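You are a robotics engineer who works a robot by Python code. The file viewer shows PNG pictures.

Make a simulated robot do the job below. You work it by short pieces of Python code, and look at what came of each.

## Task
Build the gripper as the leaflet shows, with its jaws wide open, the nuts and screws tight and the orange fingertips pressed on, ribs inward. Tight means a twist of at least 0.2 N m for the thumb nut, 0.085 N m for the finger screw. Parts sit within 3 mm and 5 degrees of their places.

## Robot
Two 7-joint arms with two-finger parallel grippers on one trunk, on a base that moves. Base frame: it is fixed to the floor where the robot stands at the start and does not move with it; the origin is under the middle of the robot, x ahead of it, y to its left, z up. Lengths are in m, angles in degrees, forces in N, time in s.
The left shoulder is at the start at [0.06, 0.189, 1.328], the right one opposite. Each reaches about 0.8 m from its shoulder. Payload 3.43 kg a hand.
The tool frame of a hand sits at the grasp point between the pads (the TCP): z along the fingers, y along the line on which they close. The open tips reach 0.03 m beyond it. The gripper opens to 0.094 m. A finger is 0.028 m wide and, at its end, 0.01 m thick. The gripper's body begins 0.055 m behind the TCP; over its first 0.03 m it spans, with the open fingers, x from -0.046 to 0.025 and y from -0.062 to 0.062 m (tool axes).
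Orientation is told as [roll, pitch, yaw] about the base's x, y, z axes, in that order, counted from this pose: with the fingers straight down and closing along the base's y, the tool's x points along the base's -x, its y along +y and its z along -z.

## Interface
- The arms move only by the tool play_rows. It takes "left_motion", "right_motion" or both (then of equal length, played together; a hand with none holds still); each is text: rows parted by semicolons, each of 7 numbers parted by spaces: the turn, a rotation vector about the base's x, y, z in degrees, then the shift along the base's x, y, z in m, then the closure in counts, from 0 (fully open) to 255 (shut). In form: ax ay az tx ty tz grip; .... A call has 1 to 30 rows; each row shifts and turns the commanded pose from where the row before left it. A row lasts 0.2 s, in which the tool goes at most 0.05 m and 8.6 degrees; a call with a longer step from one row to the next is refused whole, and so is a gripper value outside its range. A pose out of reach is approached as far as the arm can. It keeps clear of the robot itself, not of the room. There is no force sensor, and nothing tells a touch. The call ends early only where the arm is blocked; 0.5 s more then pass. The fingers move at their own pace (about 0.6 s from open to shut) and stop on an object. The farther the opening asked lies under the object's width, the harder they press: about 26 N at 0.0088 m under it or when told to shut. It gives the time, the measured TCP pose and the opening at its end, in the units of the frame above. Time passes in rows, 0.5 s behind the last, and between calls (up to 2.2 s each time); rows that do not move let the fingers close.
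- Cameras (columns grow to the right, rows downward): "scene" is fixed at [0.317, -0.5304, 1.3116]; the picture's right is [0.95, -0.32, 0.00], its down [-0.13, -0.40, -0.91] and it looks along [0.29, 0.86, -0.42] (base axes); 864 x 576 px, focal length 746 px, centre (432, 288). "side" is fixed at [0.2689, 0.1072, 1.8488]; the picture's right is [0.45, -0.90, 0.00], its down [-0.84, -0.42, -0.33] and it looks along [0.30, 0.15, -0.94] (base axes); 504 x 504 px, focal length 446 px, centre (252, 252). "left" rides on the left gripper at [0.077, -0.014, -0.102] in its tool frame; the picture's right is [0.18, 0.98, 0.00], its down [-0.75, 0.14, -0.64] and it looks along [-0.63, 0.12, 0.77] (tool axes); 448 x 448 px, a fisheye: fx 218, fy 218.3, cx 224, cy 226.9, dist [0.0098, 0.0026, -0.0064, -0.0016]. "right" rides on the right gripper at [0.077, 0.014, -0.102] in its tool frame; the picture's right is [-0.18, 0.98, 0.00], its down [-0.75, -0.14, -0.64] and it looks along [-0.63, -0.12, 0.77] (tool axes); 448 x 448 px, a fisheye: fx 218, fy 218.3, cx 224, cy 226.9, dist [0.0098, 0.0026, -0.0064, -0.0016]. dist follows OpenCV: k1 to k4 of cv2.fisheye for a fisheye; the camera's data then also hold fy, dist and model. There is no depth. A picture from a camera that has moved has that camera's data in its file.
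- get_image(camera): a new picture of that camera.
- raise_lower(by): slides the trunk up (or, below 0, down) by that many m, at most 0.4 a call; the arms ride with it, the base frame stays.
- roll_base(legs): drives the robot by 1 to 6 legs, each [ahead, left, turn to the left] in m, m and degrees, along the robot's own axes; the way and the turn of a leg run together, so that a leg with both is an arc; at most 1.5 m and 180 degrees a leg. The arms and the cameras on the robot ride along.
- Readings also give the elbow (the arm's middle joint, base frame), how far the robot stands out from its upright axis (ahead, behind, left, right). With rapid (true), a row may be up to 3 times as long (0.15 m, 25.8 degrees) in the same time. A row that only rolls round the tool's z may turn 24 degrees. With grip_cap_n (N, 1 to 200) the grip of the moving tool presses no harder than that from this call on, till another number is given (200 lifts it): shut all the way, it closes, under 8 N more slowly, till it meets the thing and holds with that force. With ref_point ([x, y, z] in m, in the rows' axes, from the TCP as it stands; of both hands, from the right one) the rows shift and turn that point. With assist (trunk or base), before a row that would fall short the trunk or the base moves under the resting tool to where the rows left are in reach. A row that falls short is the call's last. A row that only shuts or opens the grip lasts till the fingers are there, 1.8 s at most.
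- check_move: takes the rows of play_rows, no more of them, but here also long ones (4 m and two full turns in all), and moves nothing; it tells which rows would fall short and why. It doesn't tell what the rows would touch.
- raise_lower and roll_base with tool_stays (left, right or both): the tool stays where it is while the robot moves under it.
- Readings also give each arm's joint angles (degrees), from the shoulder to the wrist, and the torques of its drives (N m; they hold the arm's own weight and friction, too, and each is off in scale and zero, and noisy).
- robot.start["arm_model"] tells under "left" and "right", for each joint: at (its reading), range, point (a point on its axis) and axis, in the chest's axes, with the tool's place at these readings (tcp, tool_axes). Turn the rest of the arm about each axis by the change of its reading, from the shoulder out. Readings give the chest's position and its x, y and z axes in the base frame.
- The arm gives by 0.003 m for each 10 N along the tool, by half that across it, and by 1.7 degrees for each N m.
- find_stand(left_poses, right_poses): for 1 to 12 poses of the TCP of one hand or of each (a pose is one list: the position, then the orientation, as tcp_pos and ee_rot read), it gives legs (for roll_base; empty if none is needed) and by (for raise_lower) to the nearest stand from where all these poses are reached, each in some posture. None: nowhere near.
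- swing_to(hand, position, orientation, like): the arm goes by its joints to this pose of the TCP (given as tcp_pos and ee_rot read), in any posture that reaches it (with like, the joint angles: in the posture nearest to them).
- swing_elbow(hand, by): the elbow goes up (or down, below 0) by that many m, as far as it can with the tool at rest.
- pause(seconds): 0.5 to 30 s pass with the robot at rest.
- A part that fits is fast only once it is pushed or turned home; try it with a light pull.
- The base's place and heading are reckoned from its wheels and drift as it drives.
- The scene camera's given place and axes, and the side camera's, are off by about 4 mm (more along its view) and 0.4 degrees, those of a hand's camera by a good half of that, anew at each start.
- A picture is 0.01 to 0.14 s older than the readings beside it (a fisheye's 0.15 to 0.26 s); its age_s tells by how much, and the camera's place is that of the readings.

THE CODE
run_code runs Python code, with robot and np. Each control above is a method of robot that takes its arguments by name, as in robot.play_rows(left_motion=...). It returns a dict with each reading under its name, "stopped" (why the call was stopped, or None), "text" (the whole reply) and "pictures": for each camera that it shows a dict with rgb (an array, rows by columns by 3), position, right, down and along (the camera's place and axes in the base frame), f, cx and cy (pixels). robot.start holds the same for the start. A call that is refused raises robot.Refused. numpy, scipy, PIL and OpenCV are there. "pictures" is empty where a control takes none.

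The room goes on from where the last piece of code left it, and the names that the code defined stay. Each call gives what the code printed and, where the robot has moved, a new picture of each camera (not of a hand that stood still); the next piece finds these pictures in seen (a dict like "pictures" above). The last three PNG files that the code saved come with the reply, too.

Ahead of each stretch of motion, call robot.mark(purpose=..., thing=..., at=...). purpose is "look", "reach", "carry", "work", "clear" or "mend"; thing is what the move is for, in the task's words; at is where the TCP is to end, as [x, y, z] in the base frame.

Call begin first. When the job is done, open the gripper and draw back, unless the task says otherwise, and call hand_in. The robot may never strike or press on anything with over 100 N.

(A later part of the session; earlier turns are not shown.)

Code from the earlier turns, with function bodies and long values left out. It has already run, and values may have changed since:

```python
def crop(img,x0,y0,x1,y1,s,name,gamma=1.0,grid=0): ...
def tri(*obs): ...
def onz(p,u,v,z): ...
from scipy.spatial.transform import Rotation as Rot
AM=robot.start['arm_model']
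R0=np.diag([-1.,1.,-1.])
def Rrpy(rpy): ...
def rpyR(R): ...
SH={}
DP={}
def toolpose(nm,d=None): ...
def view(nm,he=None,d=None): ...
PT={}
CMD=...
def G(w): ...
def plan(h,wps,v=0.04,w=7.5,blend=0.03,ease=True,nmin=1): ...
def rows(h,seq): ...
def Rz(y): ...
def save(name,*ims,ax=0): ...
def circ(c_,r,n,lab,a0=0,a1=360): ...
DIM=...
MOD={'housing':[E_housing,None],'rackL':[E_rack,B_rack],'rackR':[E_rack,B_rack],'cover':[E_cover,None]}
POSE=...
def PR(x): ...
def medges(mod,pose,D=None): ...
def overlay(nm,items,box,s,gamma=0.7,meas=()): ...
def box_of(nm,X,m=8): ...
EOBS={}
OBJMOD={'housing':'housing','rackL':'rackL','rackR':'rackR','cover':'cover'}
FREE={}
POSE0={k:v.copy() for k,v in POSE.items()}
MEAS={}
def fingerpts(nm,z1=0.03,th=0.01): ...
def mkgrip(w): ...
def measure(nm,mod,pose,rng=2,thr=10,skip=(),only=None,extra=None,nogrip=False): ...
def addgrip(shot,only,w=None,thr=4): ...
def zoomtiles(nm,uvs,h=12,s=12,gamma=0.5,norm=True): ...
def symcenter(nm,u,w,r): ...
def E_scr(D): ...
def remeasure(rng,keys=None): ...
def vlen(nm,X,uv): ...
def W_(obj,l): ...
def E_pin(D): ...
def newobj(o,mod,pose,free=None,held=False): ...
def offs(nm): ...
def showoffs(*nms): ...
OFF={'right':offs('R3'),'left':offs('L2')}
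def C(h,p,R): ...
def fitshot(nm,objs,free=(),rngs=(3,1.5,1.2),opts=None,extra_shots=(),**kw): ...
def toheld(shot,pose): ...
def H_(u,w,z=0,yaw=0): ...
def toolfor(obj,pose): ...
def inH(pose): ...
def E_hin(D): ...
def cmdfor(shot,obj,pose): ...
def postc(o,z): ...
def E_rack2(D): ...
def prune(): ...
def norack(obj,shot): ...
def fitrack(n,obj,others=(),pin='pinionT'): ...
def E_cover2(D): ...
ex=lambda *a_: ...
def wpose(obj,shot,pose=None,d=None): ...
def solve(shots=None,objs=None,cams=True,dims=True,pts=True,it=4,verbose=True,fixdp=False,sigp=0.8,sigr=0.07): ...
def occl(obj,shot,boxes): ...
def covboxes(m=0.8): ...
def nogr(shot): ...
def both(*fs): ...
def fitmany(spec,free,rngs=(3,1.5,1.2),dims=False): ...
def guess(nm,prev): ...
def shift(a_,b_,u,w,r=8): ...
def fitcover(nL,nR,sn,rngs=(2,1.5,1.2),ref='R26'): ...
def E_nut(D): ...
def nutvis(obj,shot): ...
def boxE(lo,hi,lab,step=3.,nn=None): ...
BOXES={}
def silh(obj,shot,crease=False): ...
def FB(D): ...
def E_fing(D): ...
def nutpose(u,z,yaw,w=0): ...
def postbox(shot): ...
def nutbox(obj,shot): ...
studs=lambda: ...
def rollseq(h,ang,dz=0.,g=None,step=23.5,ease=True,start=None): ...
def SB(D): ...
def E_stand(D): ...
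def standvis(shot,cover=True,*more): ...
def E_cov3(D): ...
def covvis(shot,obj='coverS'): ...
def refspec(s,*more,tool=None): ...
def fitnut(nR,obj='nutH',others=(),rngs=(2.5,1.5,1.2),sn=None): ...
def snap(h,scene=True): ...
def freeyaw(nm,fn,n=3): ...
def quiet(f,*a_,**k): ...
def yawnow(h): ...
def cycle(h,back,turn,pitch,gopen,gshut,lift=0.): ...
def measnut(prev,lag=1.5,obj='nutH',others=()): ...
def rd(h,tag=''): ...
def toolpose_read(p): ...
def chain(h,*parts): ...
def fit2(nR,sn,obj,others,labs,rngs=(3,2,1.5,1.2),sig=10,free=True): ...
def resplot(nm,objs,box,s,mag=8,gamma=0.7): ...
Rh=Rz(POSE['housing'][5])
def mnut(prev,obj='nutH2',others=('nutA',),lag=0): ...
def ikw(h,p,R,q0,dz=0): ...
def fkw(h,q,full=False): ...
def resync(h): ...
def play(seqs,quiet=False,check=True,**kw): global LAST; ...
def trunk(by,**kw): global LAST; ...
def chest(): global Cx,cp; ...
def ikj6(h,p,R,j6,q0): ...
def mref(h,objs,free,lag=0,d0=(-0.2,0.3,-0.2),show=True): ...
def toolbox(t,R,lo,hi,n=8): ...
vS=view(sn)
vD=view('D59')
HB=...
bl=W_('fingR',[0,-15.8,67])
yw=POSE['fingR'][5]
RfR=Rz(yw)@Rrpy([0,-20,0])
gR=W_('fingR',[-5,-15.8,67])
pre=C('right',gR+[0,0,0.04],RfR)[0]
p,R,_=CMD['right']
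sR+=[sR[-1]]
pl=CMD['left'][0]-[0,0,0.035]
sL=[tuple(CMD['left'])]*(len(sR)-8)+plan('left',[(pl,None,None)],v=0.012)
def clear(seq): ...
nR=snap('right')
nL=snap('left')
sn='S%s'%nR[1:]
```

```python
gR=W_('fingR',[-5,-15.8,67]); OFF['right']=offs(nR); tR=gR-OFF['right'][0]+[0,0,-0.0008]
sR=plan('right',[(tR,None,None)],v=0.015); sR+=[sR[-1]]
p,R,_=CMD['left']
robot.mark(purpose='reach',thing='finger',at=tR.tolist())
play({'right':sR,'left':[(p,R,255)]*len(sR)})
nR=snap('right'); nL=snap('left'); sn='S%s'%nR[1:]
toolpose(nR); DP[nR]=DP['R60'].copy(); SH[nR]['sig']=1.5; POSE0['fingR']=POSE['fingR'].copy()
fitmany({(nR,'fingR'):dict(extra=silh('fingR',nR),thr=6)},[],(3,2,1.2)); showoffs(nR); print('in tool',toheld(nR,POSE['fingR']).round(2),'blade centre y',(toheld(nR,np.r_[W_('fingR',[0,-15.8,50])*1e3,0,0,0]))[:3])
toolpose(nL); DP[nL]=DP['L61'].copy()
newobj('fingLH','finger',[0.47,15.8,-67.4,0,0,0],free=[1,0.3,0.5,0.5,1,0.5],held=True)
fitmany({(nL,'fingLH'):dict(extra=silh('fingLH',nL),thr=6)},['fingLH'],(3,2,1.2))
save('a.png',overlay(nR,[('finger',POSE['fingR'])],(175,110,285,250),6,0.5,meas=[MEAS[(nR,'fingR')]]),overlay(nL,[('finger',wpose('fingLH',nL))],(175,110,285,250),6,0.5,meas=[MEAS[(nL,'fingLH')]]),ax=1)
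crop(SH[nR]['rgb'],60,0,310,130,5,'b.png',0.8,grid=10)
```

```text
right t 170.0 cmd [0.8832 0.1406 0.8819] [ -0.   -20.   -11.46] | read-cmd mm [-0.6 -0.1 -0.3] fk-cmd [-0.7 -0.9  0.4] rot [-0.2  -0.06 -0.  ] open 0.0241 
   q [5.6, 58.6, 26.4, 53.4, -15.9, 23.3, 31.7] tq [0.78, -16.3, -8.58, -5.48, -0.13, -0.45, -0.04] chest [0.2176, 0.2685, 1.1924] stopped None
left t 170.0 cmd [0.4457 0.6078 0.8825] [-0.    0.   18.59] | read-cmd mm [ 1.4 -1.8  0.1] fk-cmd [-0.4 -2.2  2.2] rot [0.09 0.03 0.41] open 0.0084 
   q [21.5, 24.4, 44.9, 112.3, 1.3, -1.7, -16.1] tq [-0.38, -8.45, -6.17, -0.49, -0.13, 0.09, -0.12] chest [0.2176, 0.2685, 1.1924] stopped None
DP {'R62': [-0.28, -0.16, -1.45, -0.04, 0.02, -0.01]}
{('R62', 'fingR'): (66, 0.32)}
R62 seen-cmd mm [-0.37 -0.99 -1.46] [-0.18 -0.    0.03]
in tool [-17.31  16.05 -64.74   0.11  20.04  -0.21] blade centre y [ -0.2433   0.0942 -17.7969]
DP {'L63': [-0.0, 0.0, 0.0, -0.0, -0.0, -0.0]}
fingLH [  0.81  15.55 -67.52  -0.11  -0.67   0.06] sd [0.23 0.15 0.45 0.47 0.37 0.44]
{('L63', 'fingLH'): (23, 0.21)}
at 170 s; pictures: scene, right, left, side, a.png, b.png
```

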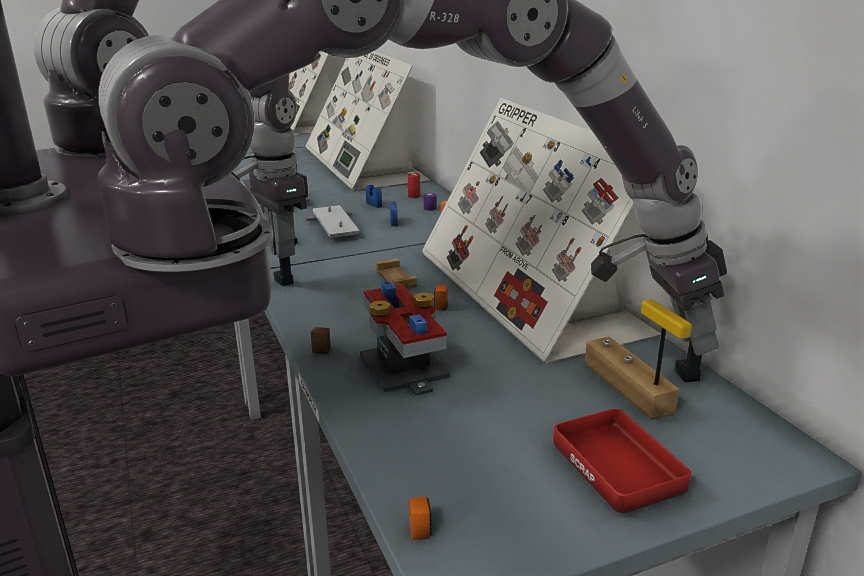

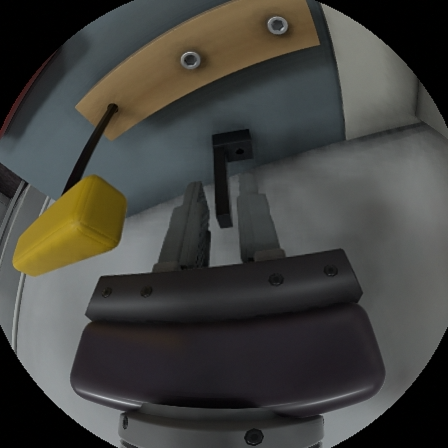

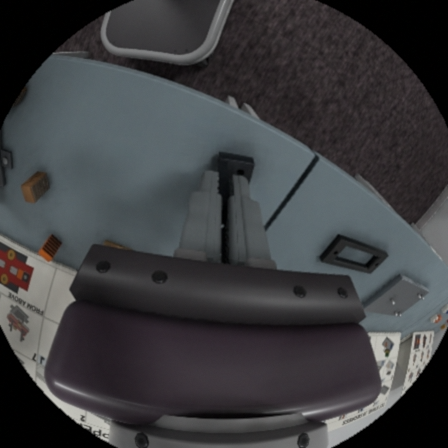

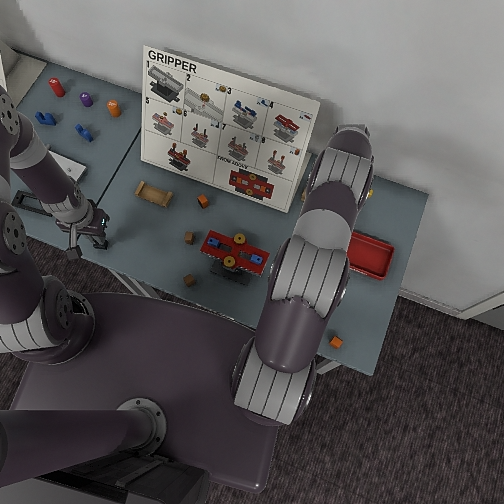

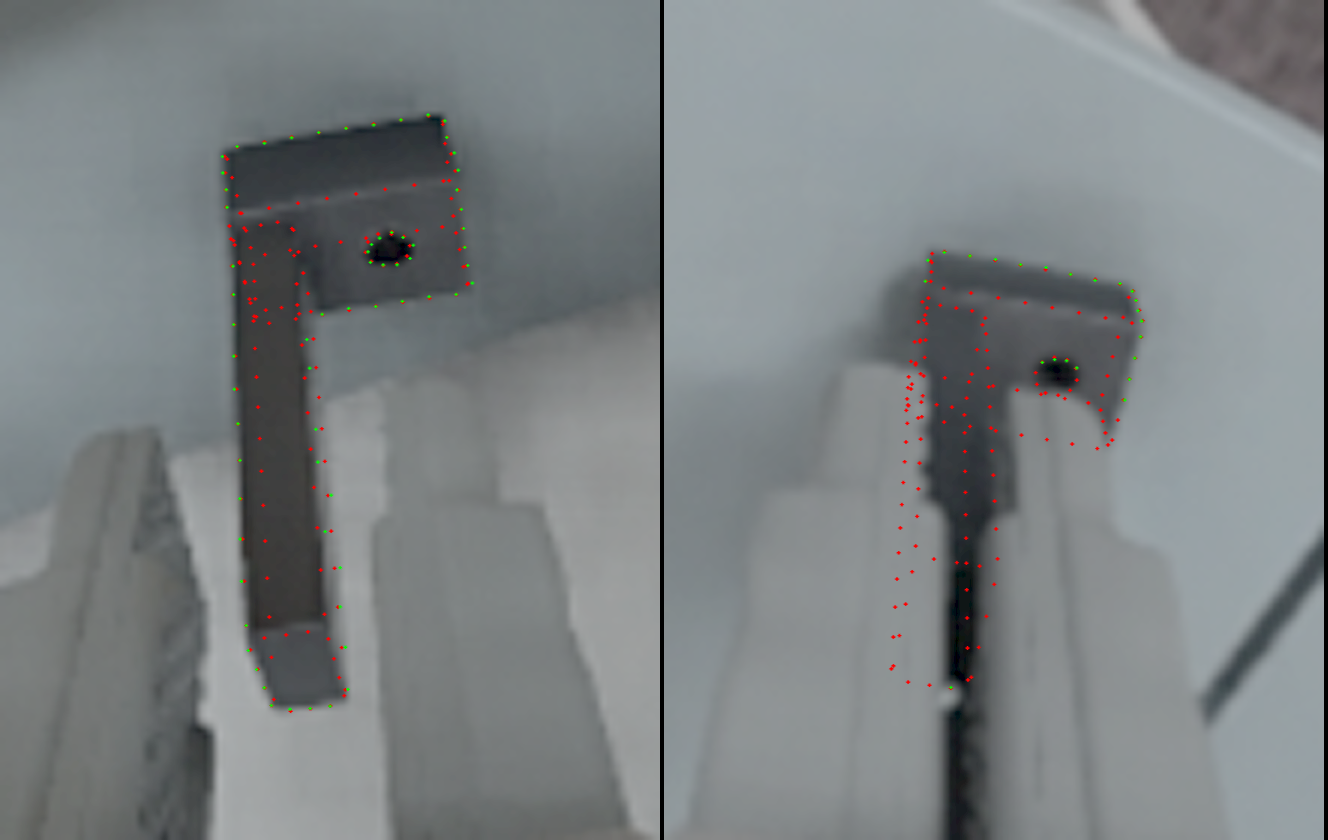

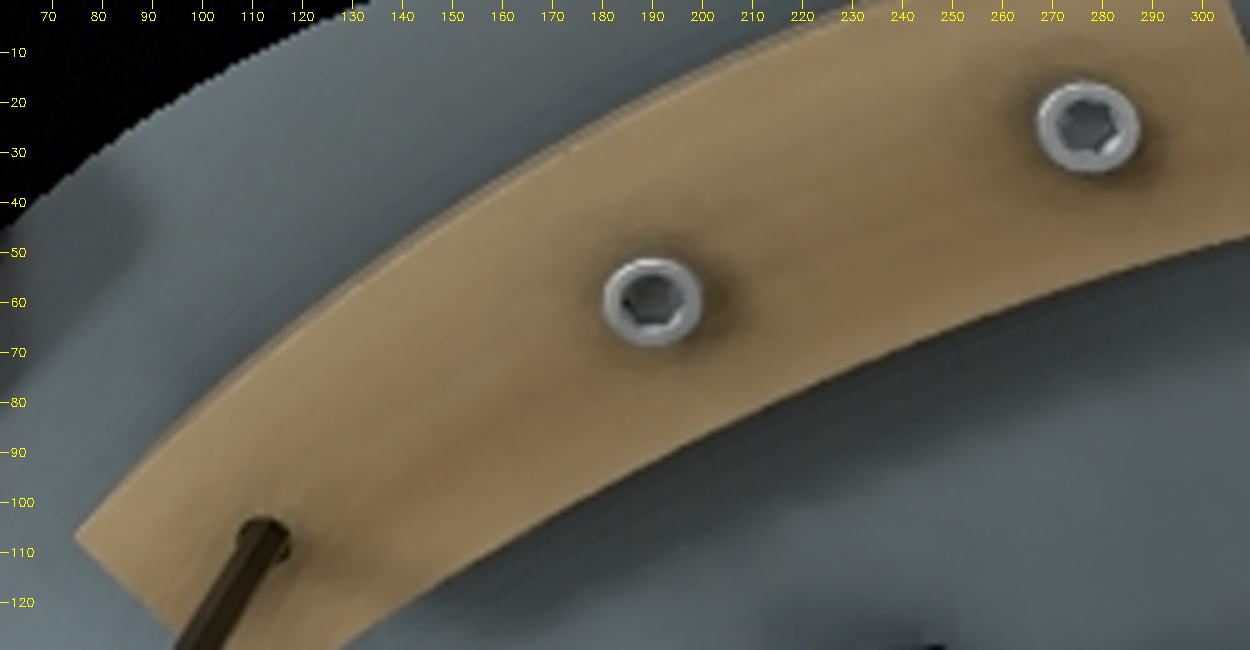

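```python
def E_post(D):
    return boxE([-D['po_u'],D['po_w0'],-13.2],[D['po_u'],D['po_w1'],0],'post',nn=(5,7,3))+[circ([0,0,0],D['rk_hole'],10,'hole')]
MOD['post']=[E_post,None]; BOXES['post']=lambda D:{'post':([-D['po_u'],D['po_w0'],-13.2],[D['po_u'],D['po_w1'],0])}
newobj('postL','post',POSE['rackLV'],free=[1,2,0.5,0,0,1]); newobj('postR','post',POSE['rackRV'],free=[1,2,0.5,0,0,1])
def notbot(v,X,uv,lab): return np.array([':20' not in l for l in lab])
sp={}
for s in ('R53','R54','R55','R56','R57','R58'):
    sp.update({k:v for k,v in EOBS.items() if k[0]==s and k[1] in('coverS','stand')})
    for o in('postL','postR'): sp[(s,o)]=dict(extra=both(silh(o,s),notbot,nutbox('nutA',s),nutbox('nutB',s)),thr=8)
s='S60'
for o in('postL','postR'): sp[(s,o)]=dict(extra=both(silh(o,s),notbot,nutbox('nutA',s),nutbox('nutB',s)),thr=8,nogrip=True)
fitmany(sp,['postL','postR'],(2,1.2),dims=['po_u','po_w0','po_w1','rk_hole'])
for o in('postL','postR'): print(o,inH(POSE[o]).round(2))
save('a.png',resplot('R54',['postL','postR'],(115,110,350,210),5,mag=4),resplot('R56',['postL','postR'],(115,85,350,235),5,mag=4))
```

```text
DP {'R53': [-0.0, 0.27, 0.11, -0.01, 0.09, -0.03], 'R54': [0.14, -0.91, 0.08, -0.01, 0.07, 0.02], 'R55': [-0.49, 0.64, -0.76, -0.02, 0.02, 0.01], 'R56': [-0.16, 0.34, -1.26, 0.09, 0.01, 0.04], 'R57': [-0.3, 0.72, -1.13, 0.05, 0.01, 0.01], 'R58': [-0.85, 0.03, -0.37, -0.03, 0.06, -0.04]}
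postL [549.24 350.82 894.9    0.     0.     3.73] sd [0.06 0.07 0.14 0.34]
postR [557.07 234.09 894.97   0.     0.   183.79] sd [0.06 0.09 0.12 0.42]
{'po_w1': 6.67, 'po_w0': -16.73, 'po_u': 6.75, 'rk_hole': 2.93}
{('R53', 'coverS'): (81, 0.17), ('R53', 'stand'): (30, 0.27), ('R53', 'nutH2'): (20, 2.18), ('R53', 'nutA'): (32, 0.56), ('R54', 'coverS'): (81, 0.21), ('R54', 'stand'): (33, 0.36), ('R54', 'nutH2'): (21, 2.3), ('R54', 'nutA'): (32, 0.41), ('R55', 'coverS'): (71, 0.28), ('R55', 'stand'): (10, 0.14), ('R55', 'nutH2'): (23, 2.34), ('R55', 'nutA'): (33, 0.28), ('R56', 'coverS'): (49, 0.3), ('R56', 'stand'): (6, 0.35), ('R56', 'nutA'): (30, 0.33), ('R56', 'nutB'): (22, 0.57), ('R57', 'coverS'): (90, 0.22), ('R57', 'stand'): (35, 0.33), ('R57', 'nutA'): (29, 0.41), ('R57', 'nutB'): (27, 0.63), ('R58', 'coverS'): (71, 0.34), ('R58', 'stand'): (10, 0.24), ('R58', 'nutA'): (33, 0.27), ('R58', 'nutB'): (23, 0.26), ('R53', 'postL'): (28, 0.24), ('R53', 'postR'): (28, 0.41), ('R54', 'postL'): (28, 0.21), ('R54', 'postR'): (28, 0.32), ('R55', 'postL'): (29, 0.28), ('R55', 'postR'): (15, 0.39), ('R56', 'postL'): (28, 0.44), ('R56', 'postR'): (33, 0.35), ('R57', 'postL'): (28, 0.18), ('R57', 'postR'): (28, 0.13), ('R58', 'postL'): (25, 0.33), ('R58', 'postR'): (15, 0.38), ('S60', 'postL'): (28, 0.73), ('S60', 'postR'): (28, 0.32)}
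postL [ 0.61 58.17 18.14  0.    0.   -0.55]
postR [ -0.28 -58.81  18.21   0.     0.   179.51]
at 170 s; pictures: a.png
```

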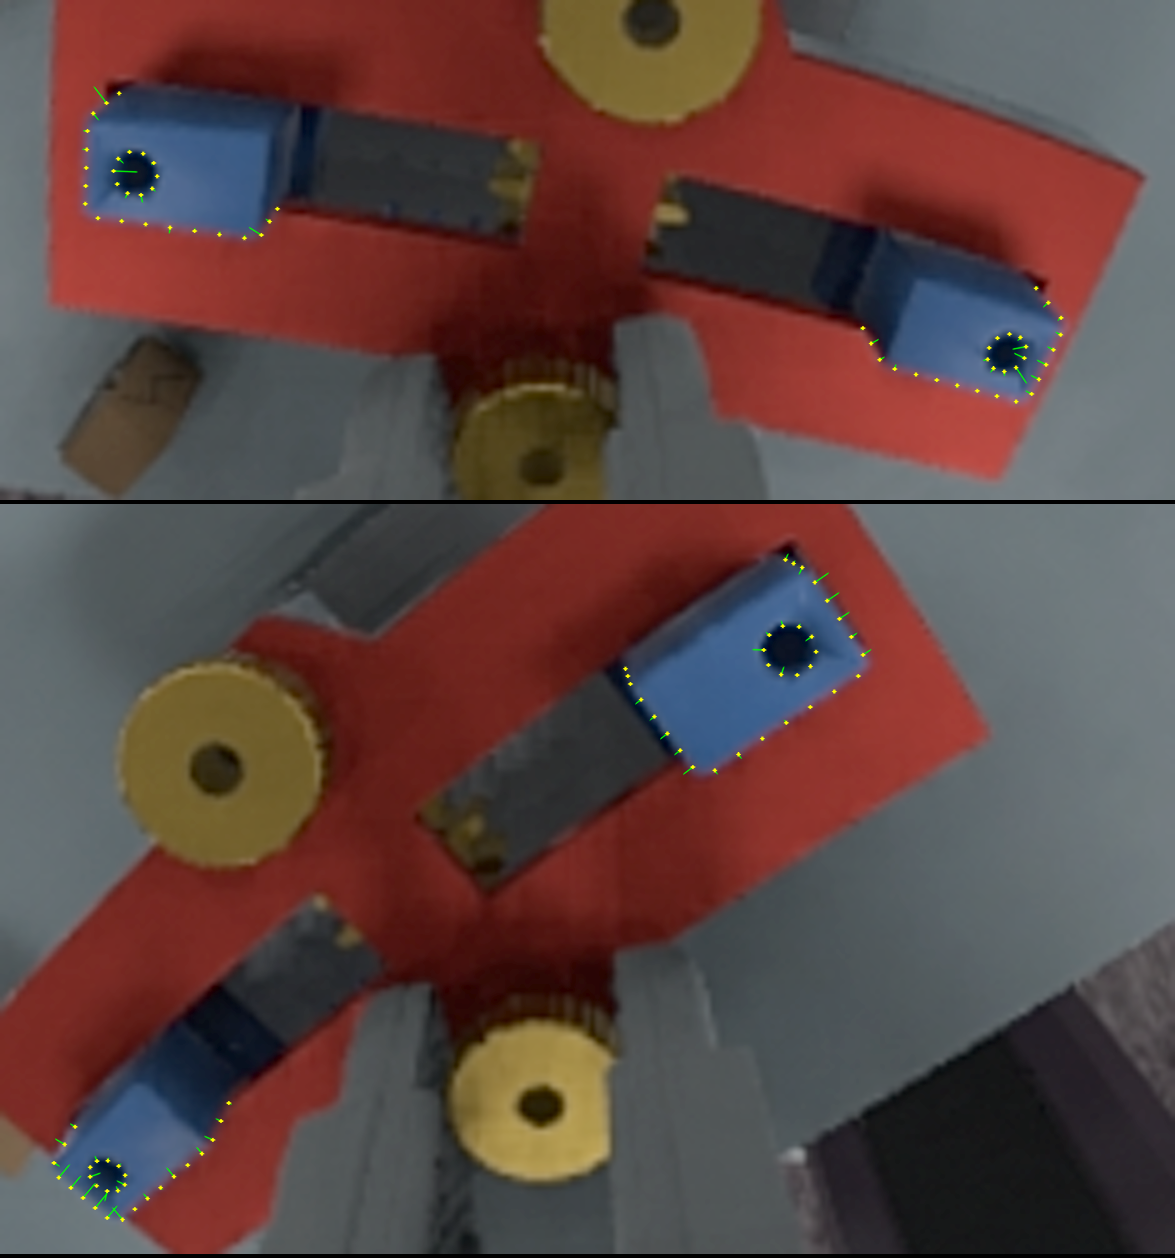

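```python
for k in list(EOBS):
    if k[1] in('nutH2','nutB') : EOBS.pop(k)
newobj('fingRH','finger',toheld(nR,POSE['fingR']),free=[1,0.3,0.5,0.5,1,0.5],held=True)
POSE['fingRH'][3]=0; POSE['fingRH'][5]=0; POSE0['fingRH']=POSE['fingRH'].copy()
def fpose(post,z):
    x=POSE[post].copy(); x[2]=POSE['housing'][2]+z; x[5]=POSE['housing'][5]+(-0.3 if post=='postL' else 179.7); return x
OFF['left']=(np.array([0.2,-1.5,-0.3])*1e-3,Rz(0.3))
hl,RL=C('left',*toolfor('fingLH',fpose('postL',37.3))); print(hl,rpyR(RL))
pl=CMD['left'][0]
sL=plan('left',[(pl+[0,0,0.05],None,None),([0.50,0.46,1.0],None,None),(hl+[0,0,0.016],RL,None),(hl,RL,None)],v=0.03,blend=0.04)
p,R,_=CMD['right']; tl=Rrpy([0,-20,0]); 
sR=chain('right',lambda:[(p,R,255)],lambda:plan('right',[(p+[-0.002,0,0.05],None,None),([0.86,0.16,0.975],Rz(-5)@tl,None),([0.77,0.17,0.995],Rz(35)@tl,None),([0.68,0.14,0.995],Rz(110)@tl,None),([0.61,0.125,0.995],Rz(184)@tl,None)],v=0.03,w=8.2,blend=0.03))
print(len(sL),len(sR)); print(np.array(list(clear(sR))).min(0))
def heldpts(o,p_,R_): 
    Ru=R_@R0; return medges(OBJMOD[o],np.r_[p_*1e3+Ru@POSE[o][:3],Rot.from_matrix(Ru@PR(POSE[o])).as_euler('xyz',degrees=True)])[1]
lo=np.array([0.797,0.063,0.83]); hi=np.array([0.818,0.139,0.928])
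print('finger-key',min(np.linalg.norm(np.maximum(np.maximum(lo-A,A-hi),0),axis=1).min() for A in [heldpts('fingRH',a,b) for a,b,_ in sR]))
print(robot.check_move(right_motion=rows('right',sR[:30])[0])['text']); print(robot.check_move(left_motion=rows('left',sL[:30])[0])['text'])
```

```text
[0.5501 0.3367 0.9819] [0.1081 0.6737 3.61  ]
15 30
[0.015 0.012 0.039]
finger-key 0.020633919555216113
right hand would fall short: row 29 (row 29: joint 6, 7 at its end (1 is at the shoulder); short by 0.006 m and 6.0 degrees; no clear posture reaches the last pose from here; it does with the base 0.071 m ahead and 0.071 to the left; it does with the tool turned by [14.0, 1.0, -5.0] degrees about the base axes; with assist the robot looks for a place from which the rows are in reach)
every row is in reach
at 170 s; pictures: scene, side
```

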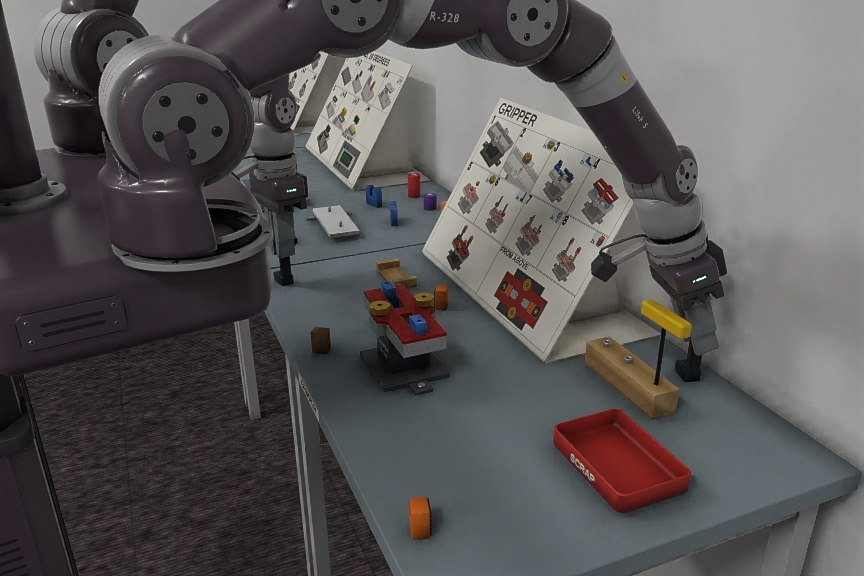

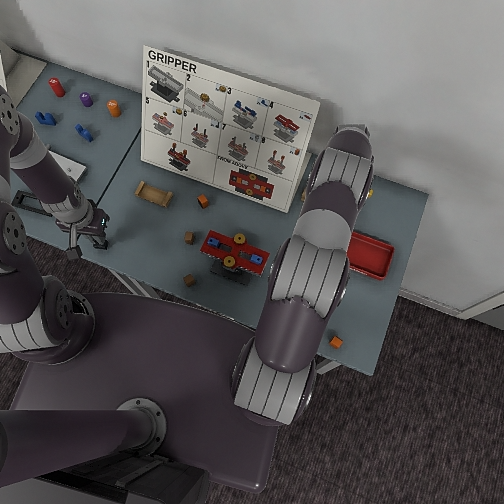

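```python
chest()
hR,RR=toolfor('fingRH',fpose('postR',37.3)); print(hR,rpyR(RR))
def j6range(h,p,R,q0,dz=0):
    out=[]
    for j6 in range(-40,56,5):
        q,e=ikj6(h,np.array(p)-[0,0,dz],R,j6,q0); lo,hi=np.array(AM[h]['range']).T
        if e<0.5 and np.all(q>=lo) and np.all(q<=hi): out.append(q.round(0).astype(int).tolist())
    return out
for dz in(0,0.06):
    for p_ in (hR,hR-[0,0,0.017],[0.58,0.15,0.985]):
        o=j6range('right',p_,RR,[-20,20,40,90,0,30,-150],dz); print(dz,np.round(p_,3),o[:1],o[-1:])
```

```text
[0.5619 0.2505 0.9808] [   0.      -20.0418 -176.0272]
0 [0.562 0.251 0.981] [[-15, 36, 7, 116, 12, 40, -168]] [[-15, 2, 68, 73, 9, 55, -164]]
0 [0.562 0.251 0.964] [[-15, 29, 24, 106, 12, 40, -168]] [[-15, 2, 75, 67, 9, 55, -164]]
0 [0.58  0.15  0.985] [] []
0.06 [0.562 0.251 0.981] [[-15, 35, 27, 102, 13, 35, -169]] [[-15, 4, 88, 52, 9, 55, -164]]
0.06 [0.562 0.251 0.964] [[-15, 49, 7, 114, 15, 30, -172]] [[-15, 5, 92, 46, 9, 55, -164]]
0.06 [0.58  0.15  0.985] [] []
at 170 s; pictures: none, as the robot has not moved
```

```python
def lrows(h,wps):
    return rows(h,[(np.array(a,float),b,255) for a,b in wps])[0]
p,R,_=CMD['right']
for tilt in (20,15,12):
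    tl=Rrpy([0,-tilt,0]); 
    for yf in (184,186,188,190):
        Rf=Rz(yf)@tl
        w=[(p,Rz(-11.46)@tl),(p+[-0.002,0,0.05],Rz(-11.46)@tl),([0.86,0.16,0.975],Rz(-5)@tl),([0.77,0.17,0.995],Rz(35)@tl),([0.68,0.14,0.995],Rz(100)@tl),([0.61,0.14,0.995],Rz(150)@tl),(hR+[0,0,0.012],Rf),(hR,Rf),(hR-[0,0,0.018],Rf),(hR-[0,0.002,0.018],Rf)]
        print(tilt,yf,robot.check_move(right_motion=lrows('right',w))['text'][:170])
```

```text
20 184 every row is in reach
20 186 every row is in reach
20 188 every row is in reach
20 190 every row is in reach
15 184 every row is in reach
15 186 every row is in reach
15 188 every row is in reach
15 190 every row is in reach
12 184 every row is in reach
12 186 every row is in reach
12 188 every row is in reach
12 190 every row is in reach
at 170 s; pictures: scene, side
```

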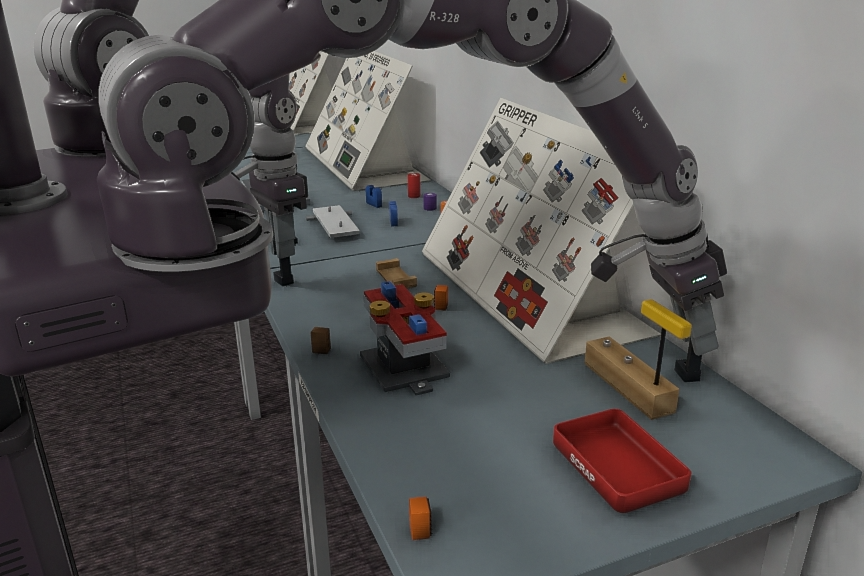

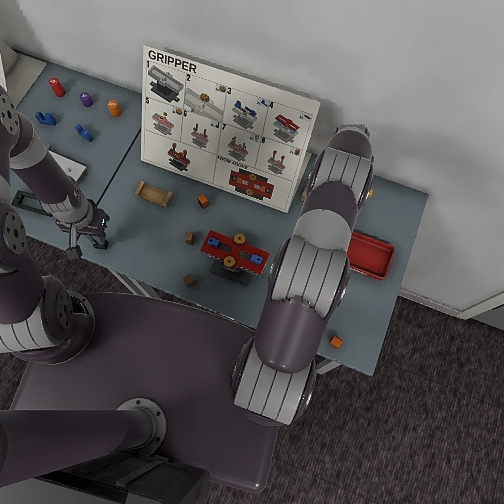

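```python
p,R,_=CMD['right']; tl=Rrpy([0,-20,0]); 
sR=chain('right',lambda:[(p,R,255)],lambda:plan('right',[(p+[-0.002,0.001,0.05],None,None),([0.86,0.163,0.975],Rz(-5)@tl,None),([0.77,0.172,0.995],Rz(35)@tl,None),([0.68,0.14,0.995],Rz(100)@tl,None),([0.61,0.14,0.995],Rz(150)@tl,None)],v=0.03,w=8.2,blend=0.03))
sL2=[tuple(CMD['left'])]+sL
print(len(sL2),len(sR)); print(np.array(list(clear(sR))).min(0))
robot.mark(purpose='carry',thing='finger',at=hl.tolist())
play({'right':sR,'left':sL2})
nL=snap('left'); sn='S%s'%nL[1:]; nR=snap('right',scene=False)
def fingbox(o,s): return occl(o,s,[([-11.5,-21,-16.5],[11.5,11.5,1]),([-9,-21,0],[9,-10.5,66])])
def fitfing(nm,o,post,sn=None,others=(),rngs=(3,1.5,1.2),freepost=False):
    SH[nm]['sig']=1.5
    sp=refspec(nm,fingbox(o,nm),nutbox('nutA',nm),nutbox('nutB',nm),*[fingbox(x,nm) for x in others])
    sp[(nm,o)]=dict(extra=silh(o,nm),thr=6)
    for n_ in('nutA','nutB'): sp[(nm,n_)]=dict(extra=both(nutvis(n_,nm),fingbox(o,nm)))
    if sn: sp[(sn,o)]=dict(extra=both(silh(o,sn),nogr(nm)),thr=8,nogrip=True)
    if freepost:
        sp[(nm,post)]=dict(extra=both(silh(post,nm),notbot,fingbox(o,nm)),thr=8)
        if sn: sp[(sn,post)]=dict(extra=both(silh(post,sn),notbot,fingbox(o,sn),nutbox('nutA',sn),nutbox('nutB',sn)),thr=8,nogrip=True)
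    fitmany(sp,[o]+([post] if freepost else []),rngs); showoffs(nm)
    print('finger in H',inH(wpose(o,nm)).round(2),'post',inH(POSE[post]).round(2))
    return sp
toolpose(nL); DP[nL]=np.zeros(6); POSE0['fingLH']=POSE['fingLH'].copy()
sp=fitfing(nL,'fingLH','postL',sn)
X=wpose('fingLH',nL)
save('a.png',resplot(nL,[k[1] for k in sp if k[0]==nL],(90,80,290,230),6,mag=4,gamma=0.6))
save('b.png',overlay(sn,[('finger',X),('post',POSE['postL'])],box_of(sn,X[:3][None]*1e-3,40),11,0.6))
```

```text
16 26
[0.015 0.012 0.037]
right t 176.7 cmd [0.61  0.14  0.995] [ -0. -20. 150.] | read-cmd mm [-1.  -0.2 -1.6] fk-cmd [-1.5 -0.3  0.1] rot [ 0.1   0.17 -0.  ] open 0.0082 
   q [10.5, 7.9, 54.0, 84.9, 13.3, 51.2, -158.3] tq [1.38, -9.8, -7.33, -4.04, 0.14, 0.25, -0.08] chest [0.2168, 0.2669, 1.1936] stopped None
left t 176.7 cmd [0.5501 0.3367 0.9819] [0.11 0.67 3.61] | read-cmd mm [ 1.2 -1.8  0.8] fk-cmd [-1.1 -1.9  0.5] rot [ 0.1  -0.07  0.39] open 0.0084 
   q [-34.4, 20.0, 30.0, 105.3, 0.0, 25.4, 26.2] tq [-0.77, -9.39, -8.61, -3.05, -0.19, 0.12, -0.08] chest [0.2168, 0.2669, 1.1936] stopped None
DP {'L64': [0.15, -0.36, -0.59, -0.02, -0.01, -0.06]}
fingLH [  1.39  15.53 -68.27   0.07  -0.45   0.12] sd [0.17 0.16 0.3  0.43 0.31 0.41]
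{('L64', 'coverS'): (80, 0.17), ('L64', 'stand'): (32, 0.41), ('L64', 'fingLH'): (23, 0.29), ('L64', 'nutA'): (24, 0.41), ('L64', 'nutB'): (33, 0.29), ('S64', 'fingLH'): (34, 0.17)}
L64 seen-cmd mm [-0.16 -2.09  0.21] [ 0.18 -0.04  0.4 ]
finger in H [ 0.82 57.79 37.11  0.36  0.17 -0.14] post [ 0.61 58.17 18.14  0.    0.   -0.55]
at 177 s; pictures: scene, right, left, side, a.png, b.png
```

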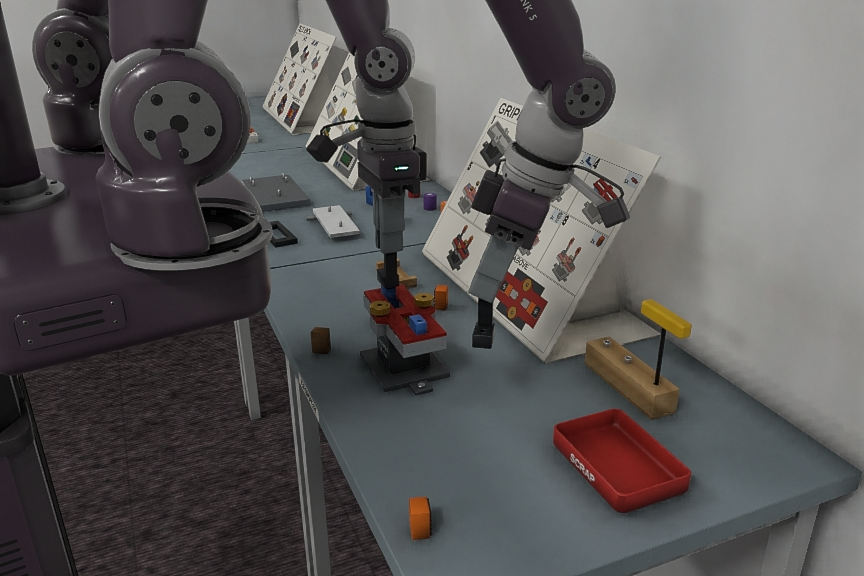

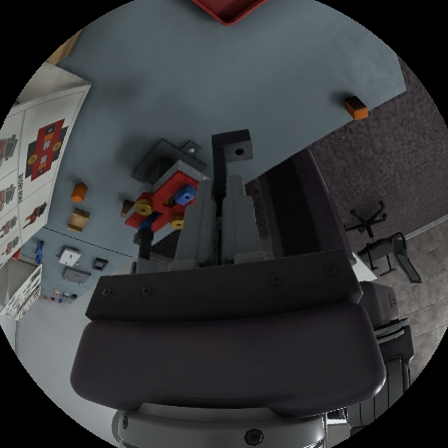

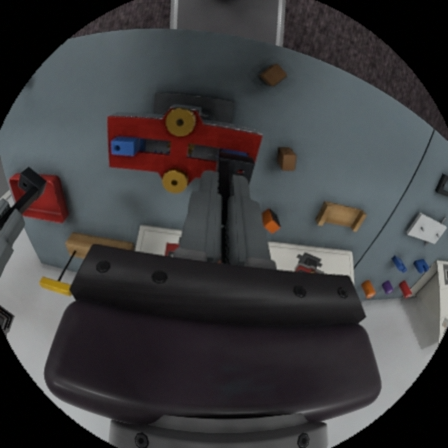

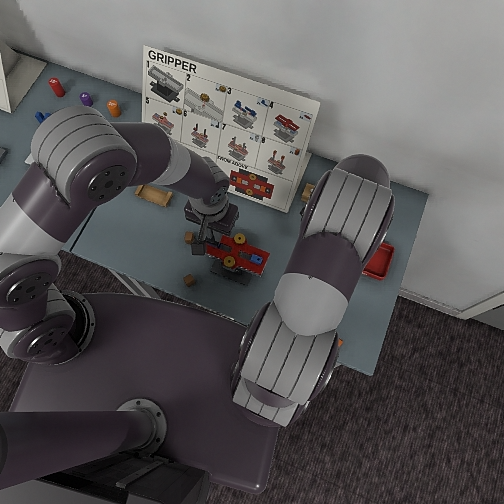

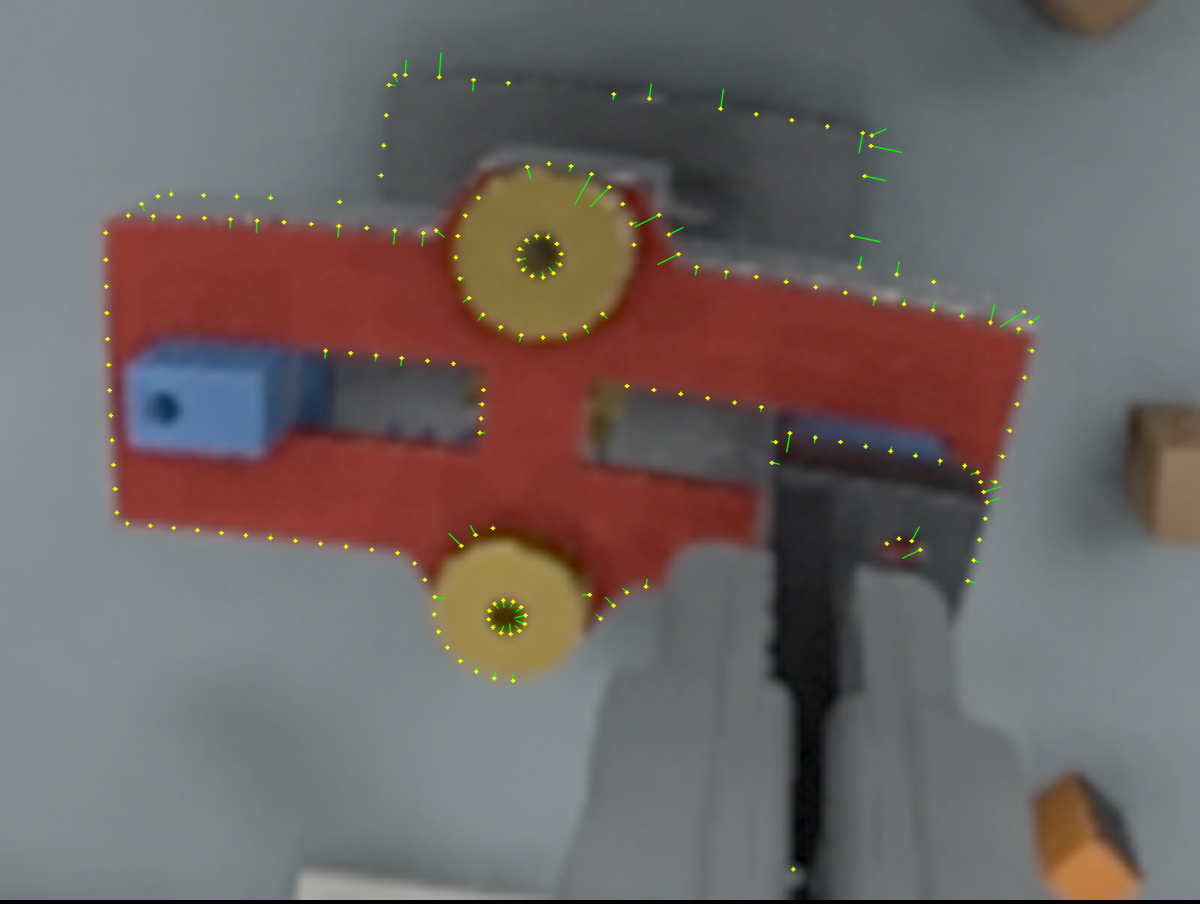

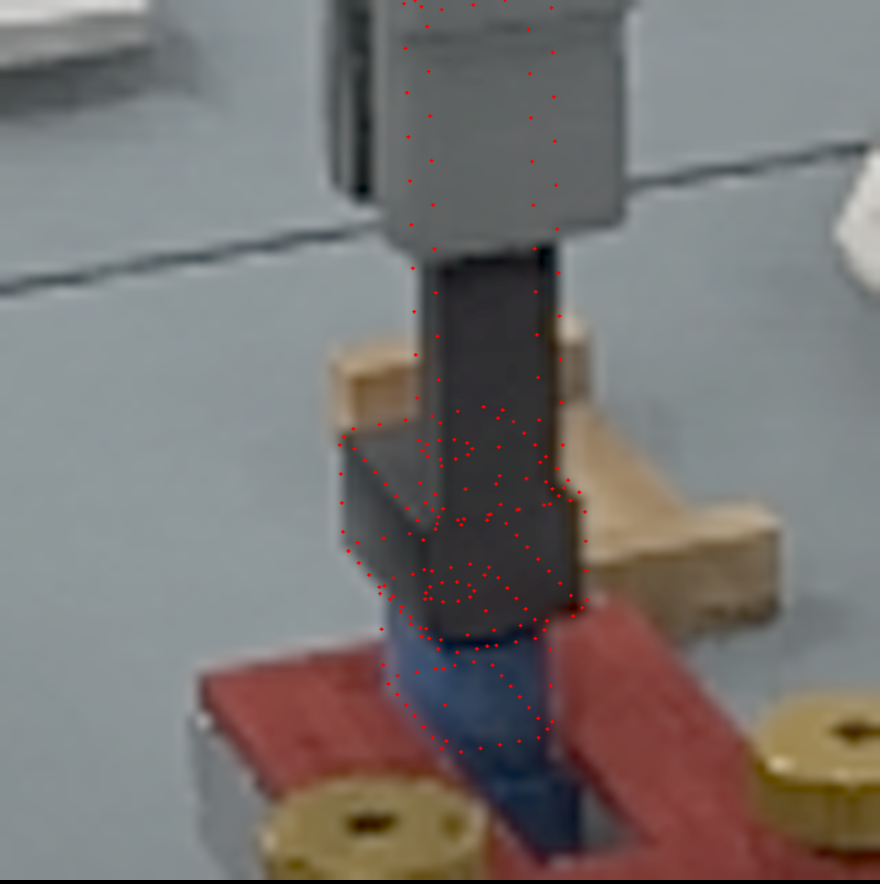

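```python
p=CMD['left'][0]+Rh@np.array([-0.1,0.2,-8])*1e-3
robot.mark(purpose='carry',thing='finger',at=(p-[0,0,0.008]).tolist())
s=plan('left',[(p,None,None)],v=0.003); play({'left':s+[s[-1]]})
prev=nL; nL=snap('left'); sn='S%s'%nL[1:]; toolpose(nL); DP[nL]=DP[prev].copy(); POSE0['fingLH']=POSE['fingLH'].copy()
sp=fitfing(nL,'fingLH','postL',sn); X=wpose('fingLH',nL)
save('b.png',overlay(sn,[('finger',X),('post',POSE['postL'])],box_of(sn,X[:3][None]*1e-3,40),9,0.6))
```

```text
left t 178.0 cmd [0.55   0.3369 0.9739] [0.11 0.67 3.61] | read-cmd mm [ 1.  -2.1 -0.4] fk-cmd [-0.2 -2.6  1.2] rot [0.09 0.03 0.39] open 0.0084 
   q [-34.4, 21.0, 30.5, 104.8, 0.0, 24.3, 26.1] tq [-0.58, -9.96, -8.2, -2.7, -0.18, 0.0, -0.08] chest [0.2168, 0.2667, 1.1936] stopped None
DP {'L66': [0.27, 0.63, 0.49, -0.04, -0.04, -0.06]}
fingLH [  1.44  15.66 -68.8    0.13  -0.09  -0.01] sd [0.17 0.17 0.31 0.43 0.3  0.41]
{('L66', 'coverS'): (80, 0.18), ('L66', 'stand'): (27, 0.38), ('L66', 'fingLH'): (22, 0.54), ('L66', 'nutA'): (24, 0.29), ('L66', 'nutB'): (33, 0.23), ('S66', 'fingLH'): (31, 0.29)}
L66 seen-cmd mm [ 0.3  -1.78  0.81] [ 0.14 -0.08  0.35]
finger in H [ 1.3  58.34 29.17  0.37  0.49 -0.32] post [ 0.61 58.17 18.14  0.    0.   -0.55]
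at 178 s; pictures: scene, left, side, b.png
```

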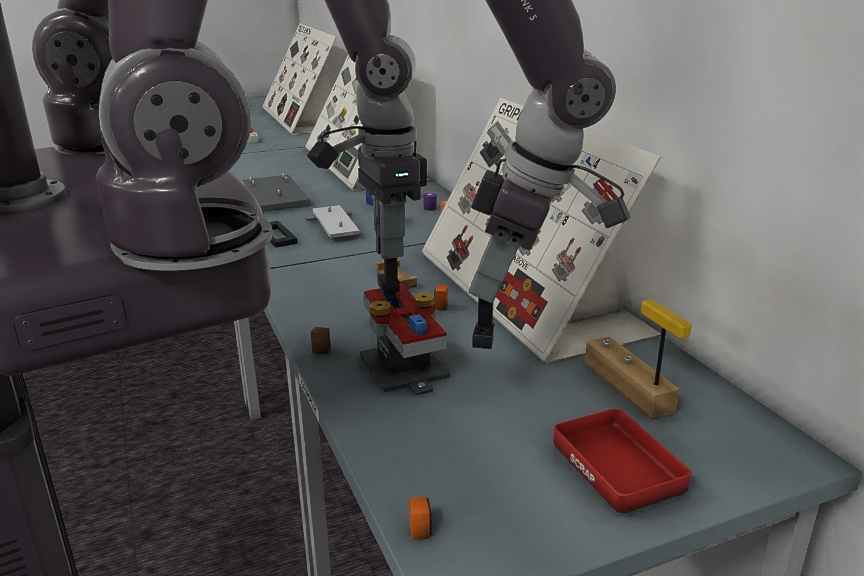

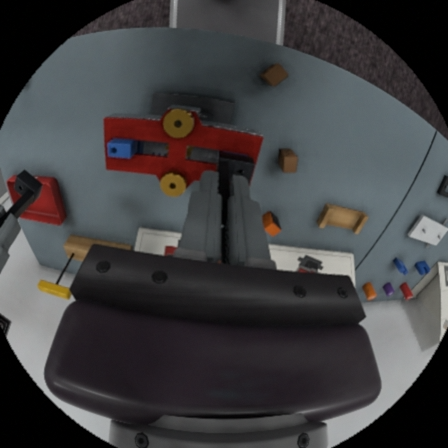

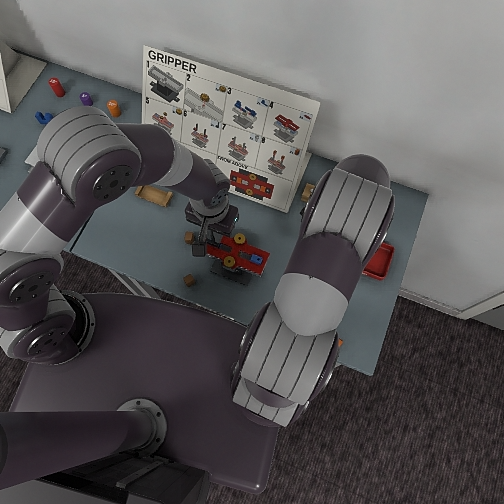

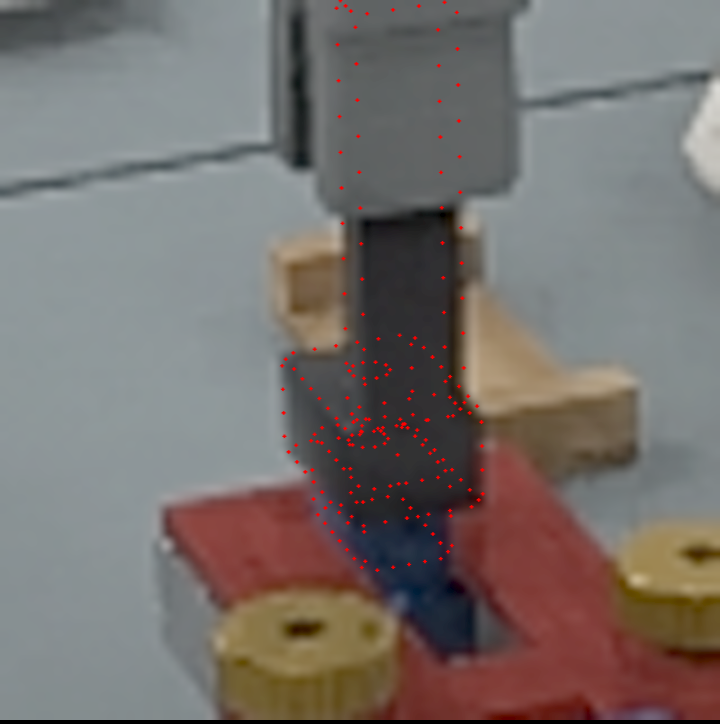

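```python
p0=CMD['left'][0]; pa=p0+Rh@np.array([-0.3,1.8,-5])*1e-3; pb=pa-[0,0,0.005]
robot.mark(purpose='carry',thing='finger',at=pb.tolist())
s=plan('left',[(pa,None,None),(pb,None,None)],v=0.003,blend=0.002); play({'left':s+[s[-1]]})
prev=nL; nL=snap('left'); sn='S%s'%nL[1:]; toolpose(nL); DP[nL]=DP[prev].copy(); POSE0['fingLH']=POSE['fingLH'].copy()
sp=fitfing(nL,'fingLH','postR',sn,freepost=True); X=wpose('fingLH',nL)
save('b.png',overlay(sn,[('finger',X),('post',POSE['postR'])],box_of(sn,X[:3][None]*1e-3,45),9,0.6))
```

```text
left t 179.5 cmd [0.5496 0.3386 0.9639] [0.11 0.67 3.61] | read-cmd mm [ 1.7 -0.9  4. ] fk-cmd [-1.9 -3.3  5.8] rot [ 0.31 -0.25  0.39] open 0.0084 
   q [-34.2, 21.7, 31.0, 104.6, -0.4, 23.3, 26.3] tq [-0.83, -6.25, -4.23, -0.9, -0.16, -0.16, -0.08] chest [0.2146, 0.2658, 1.194] stopped None
DP {'L67': [0.71, 0.27, 0.25, -0.02, -0.03, -0.06]}
fingLH [  1.58  15.74 -68.89   0.17  -0.07   0.01] sd [0.16 0.16 0.29 0.42 0.31 0.4 ]
postR [557.33 233.61 895.08   0.     0.   184.06] sd [0.13 0.16 0.16 0.67]
{('L67', 'coverS'): (79, 0.23), ('L67', 'stand'): (32, 0.45), ('L67', 'fingLH'): (23, 0.28), ('L67', 'nutA'): (22, 0.26), ('L67', 'nutB'): (33, 0.27), ('S67', 'fingLH'): (33, 0.14), ('L67', 'postR'): (28, 0.2), ('S67', 'postR'): (28, 0.18)}
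L67 seen-cmd mm [ 0.28 -2.1   5.31] [ 0.32 -0.27  0.4 ]
finger in H [ 1.34 60.1  23.63  0.58  0.31 -0.25] post [ -0.05 -59.31  18.32   0.     0.   179.79]
at 180 s; pictures: scene, left, side, b.png
```

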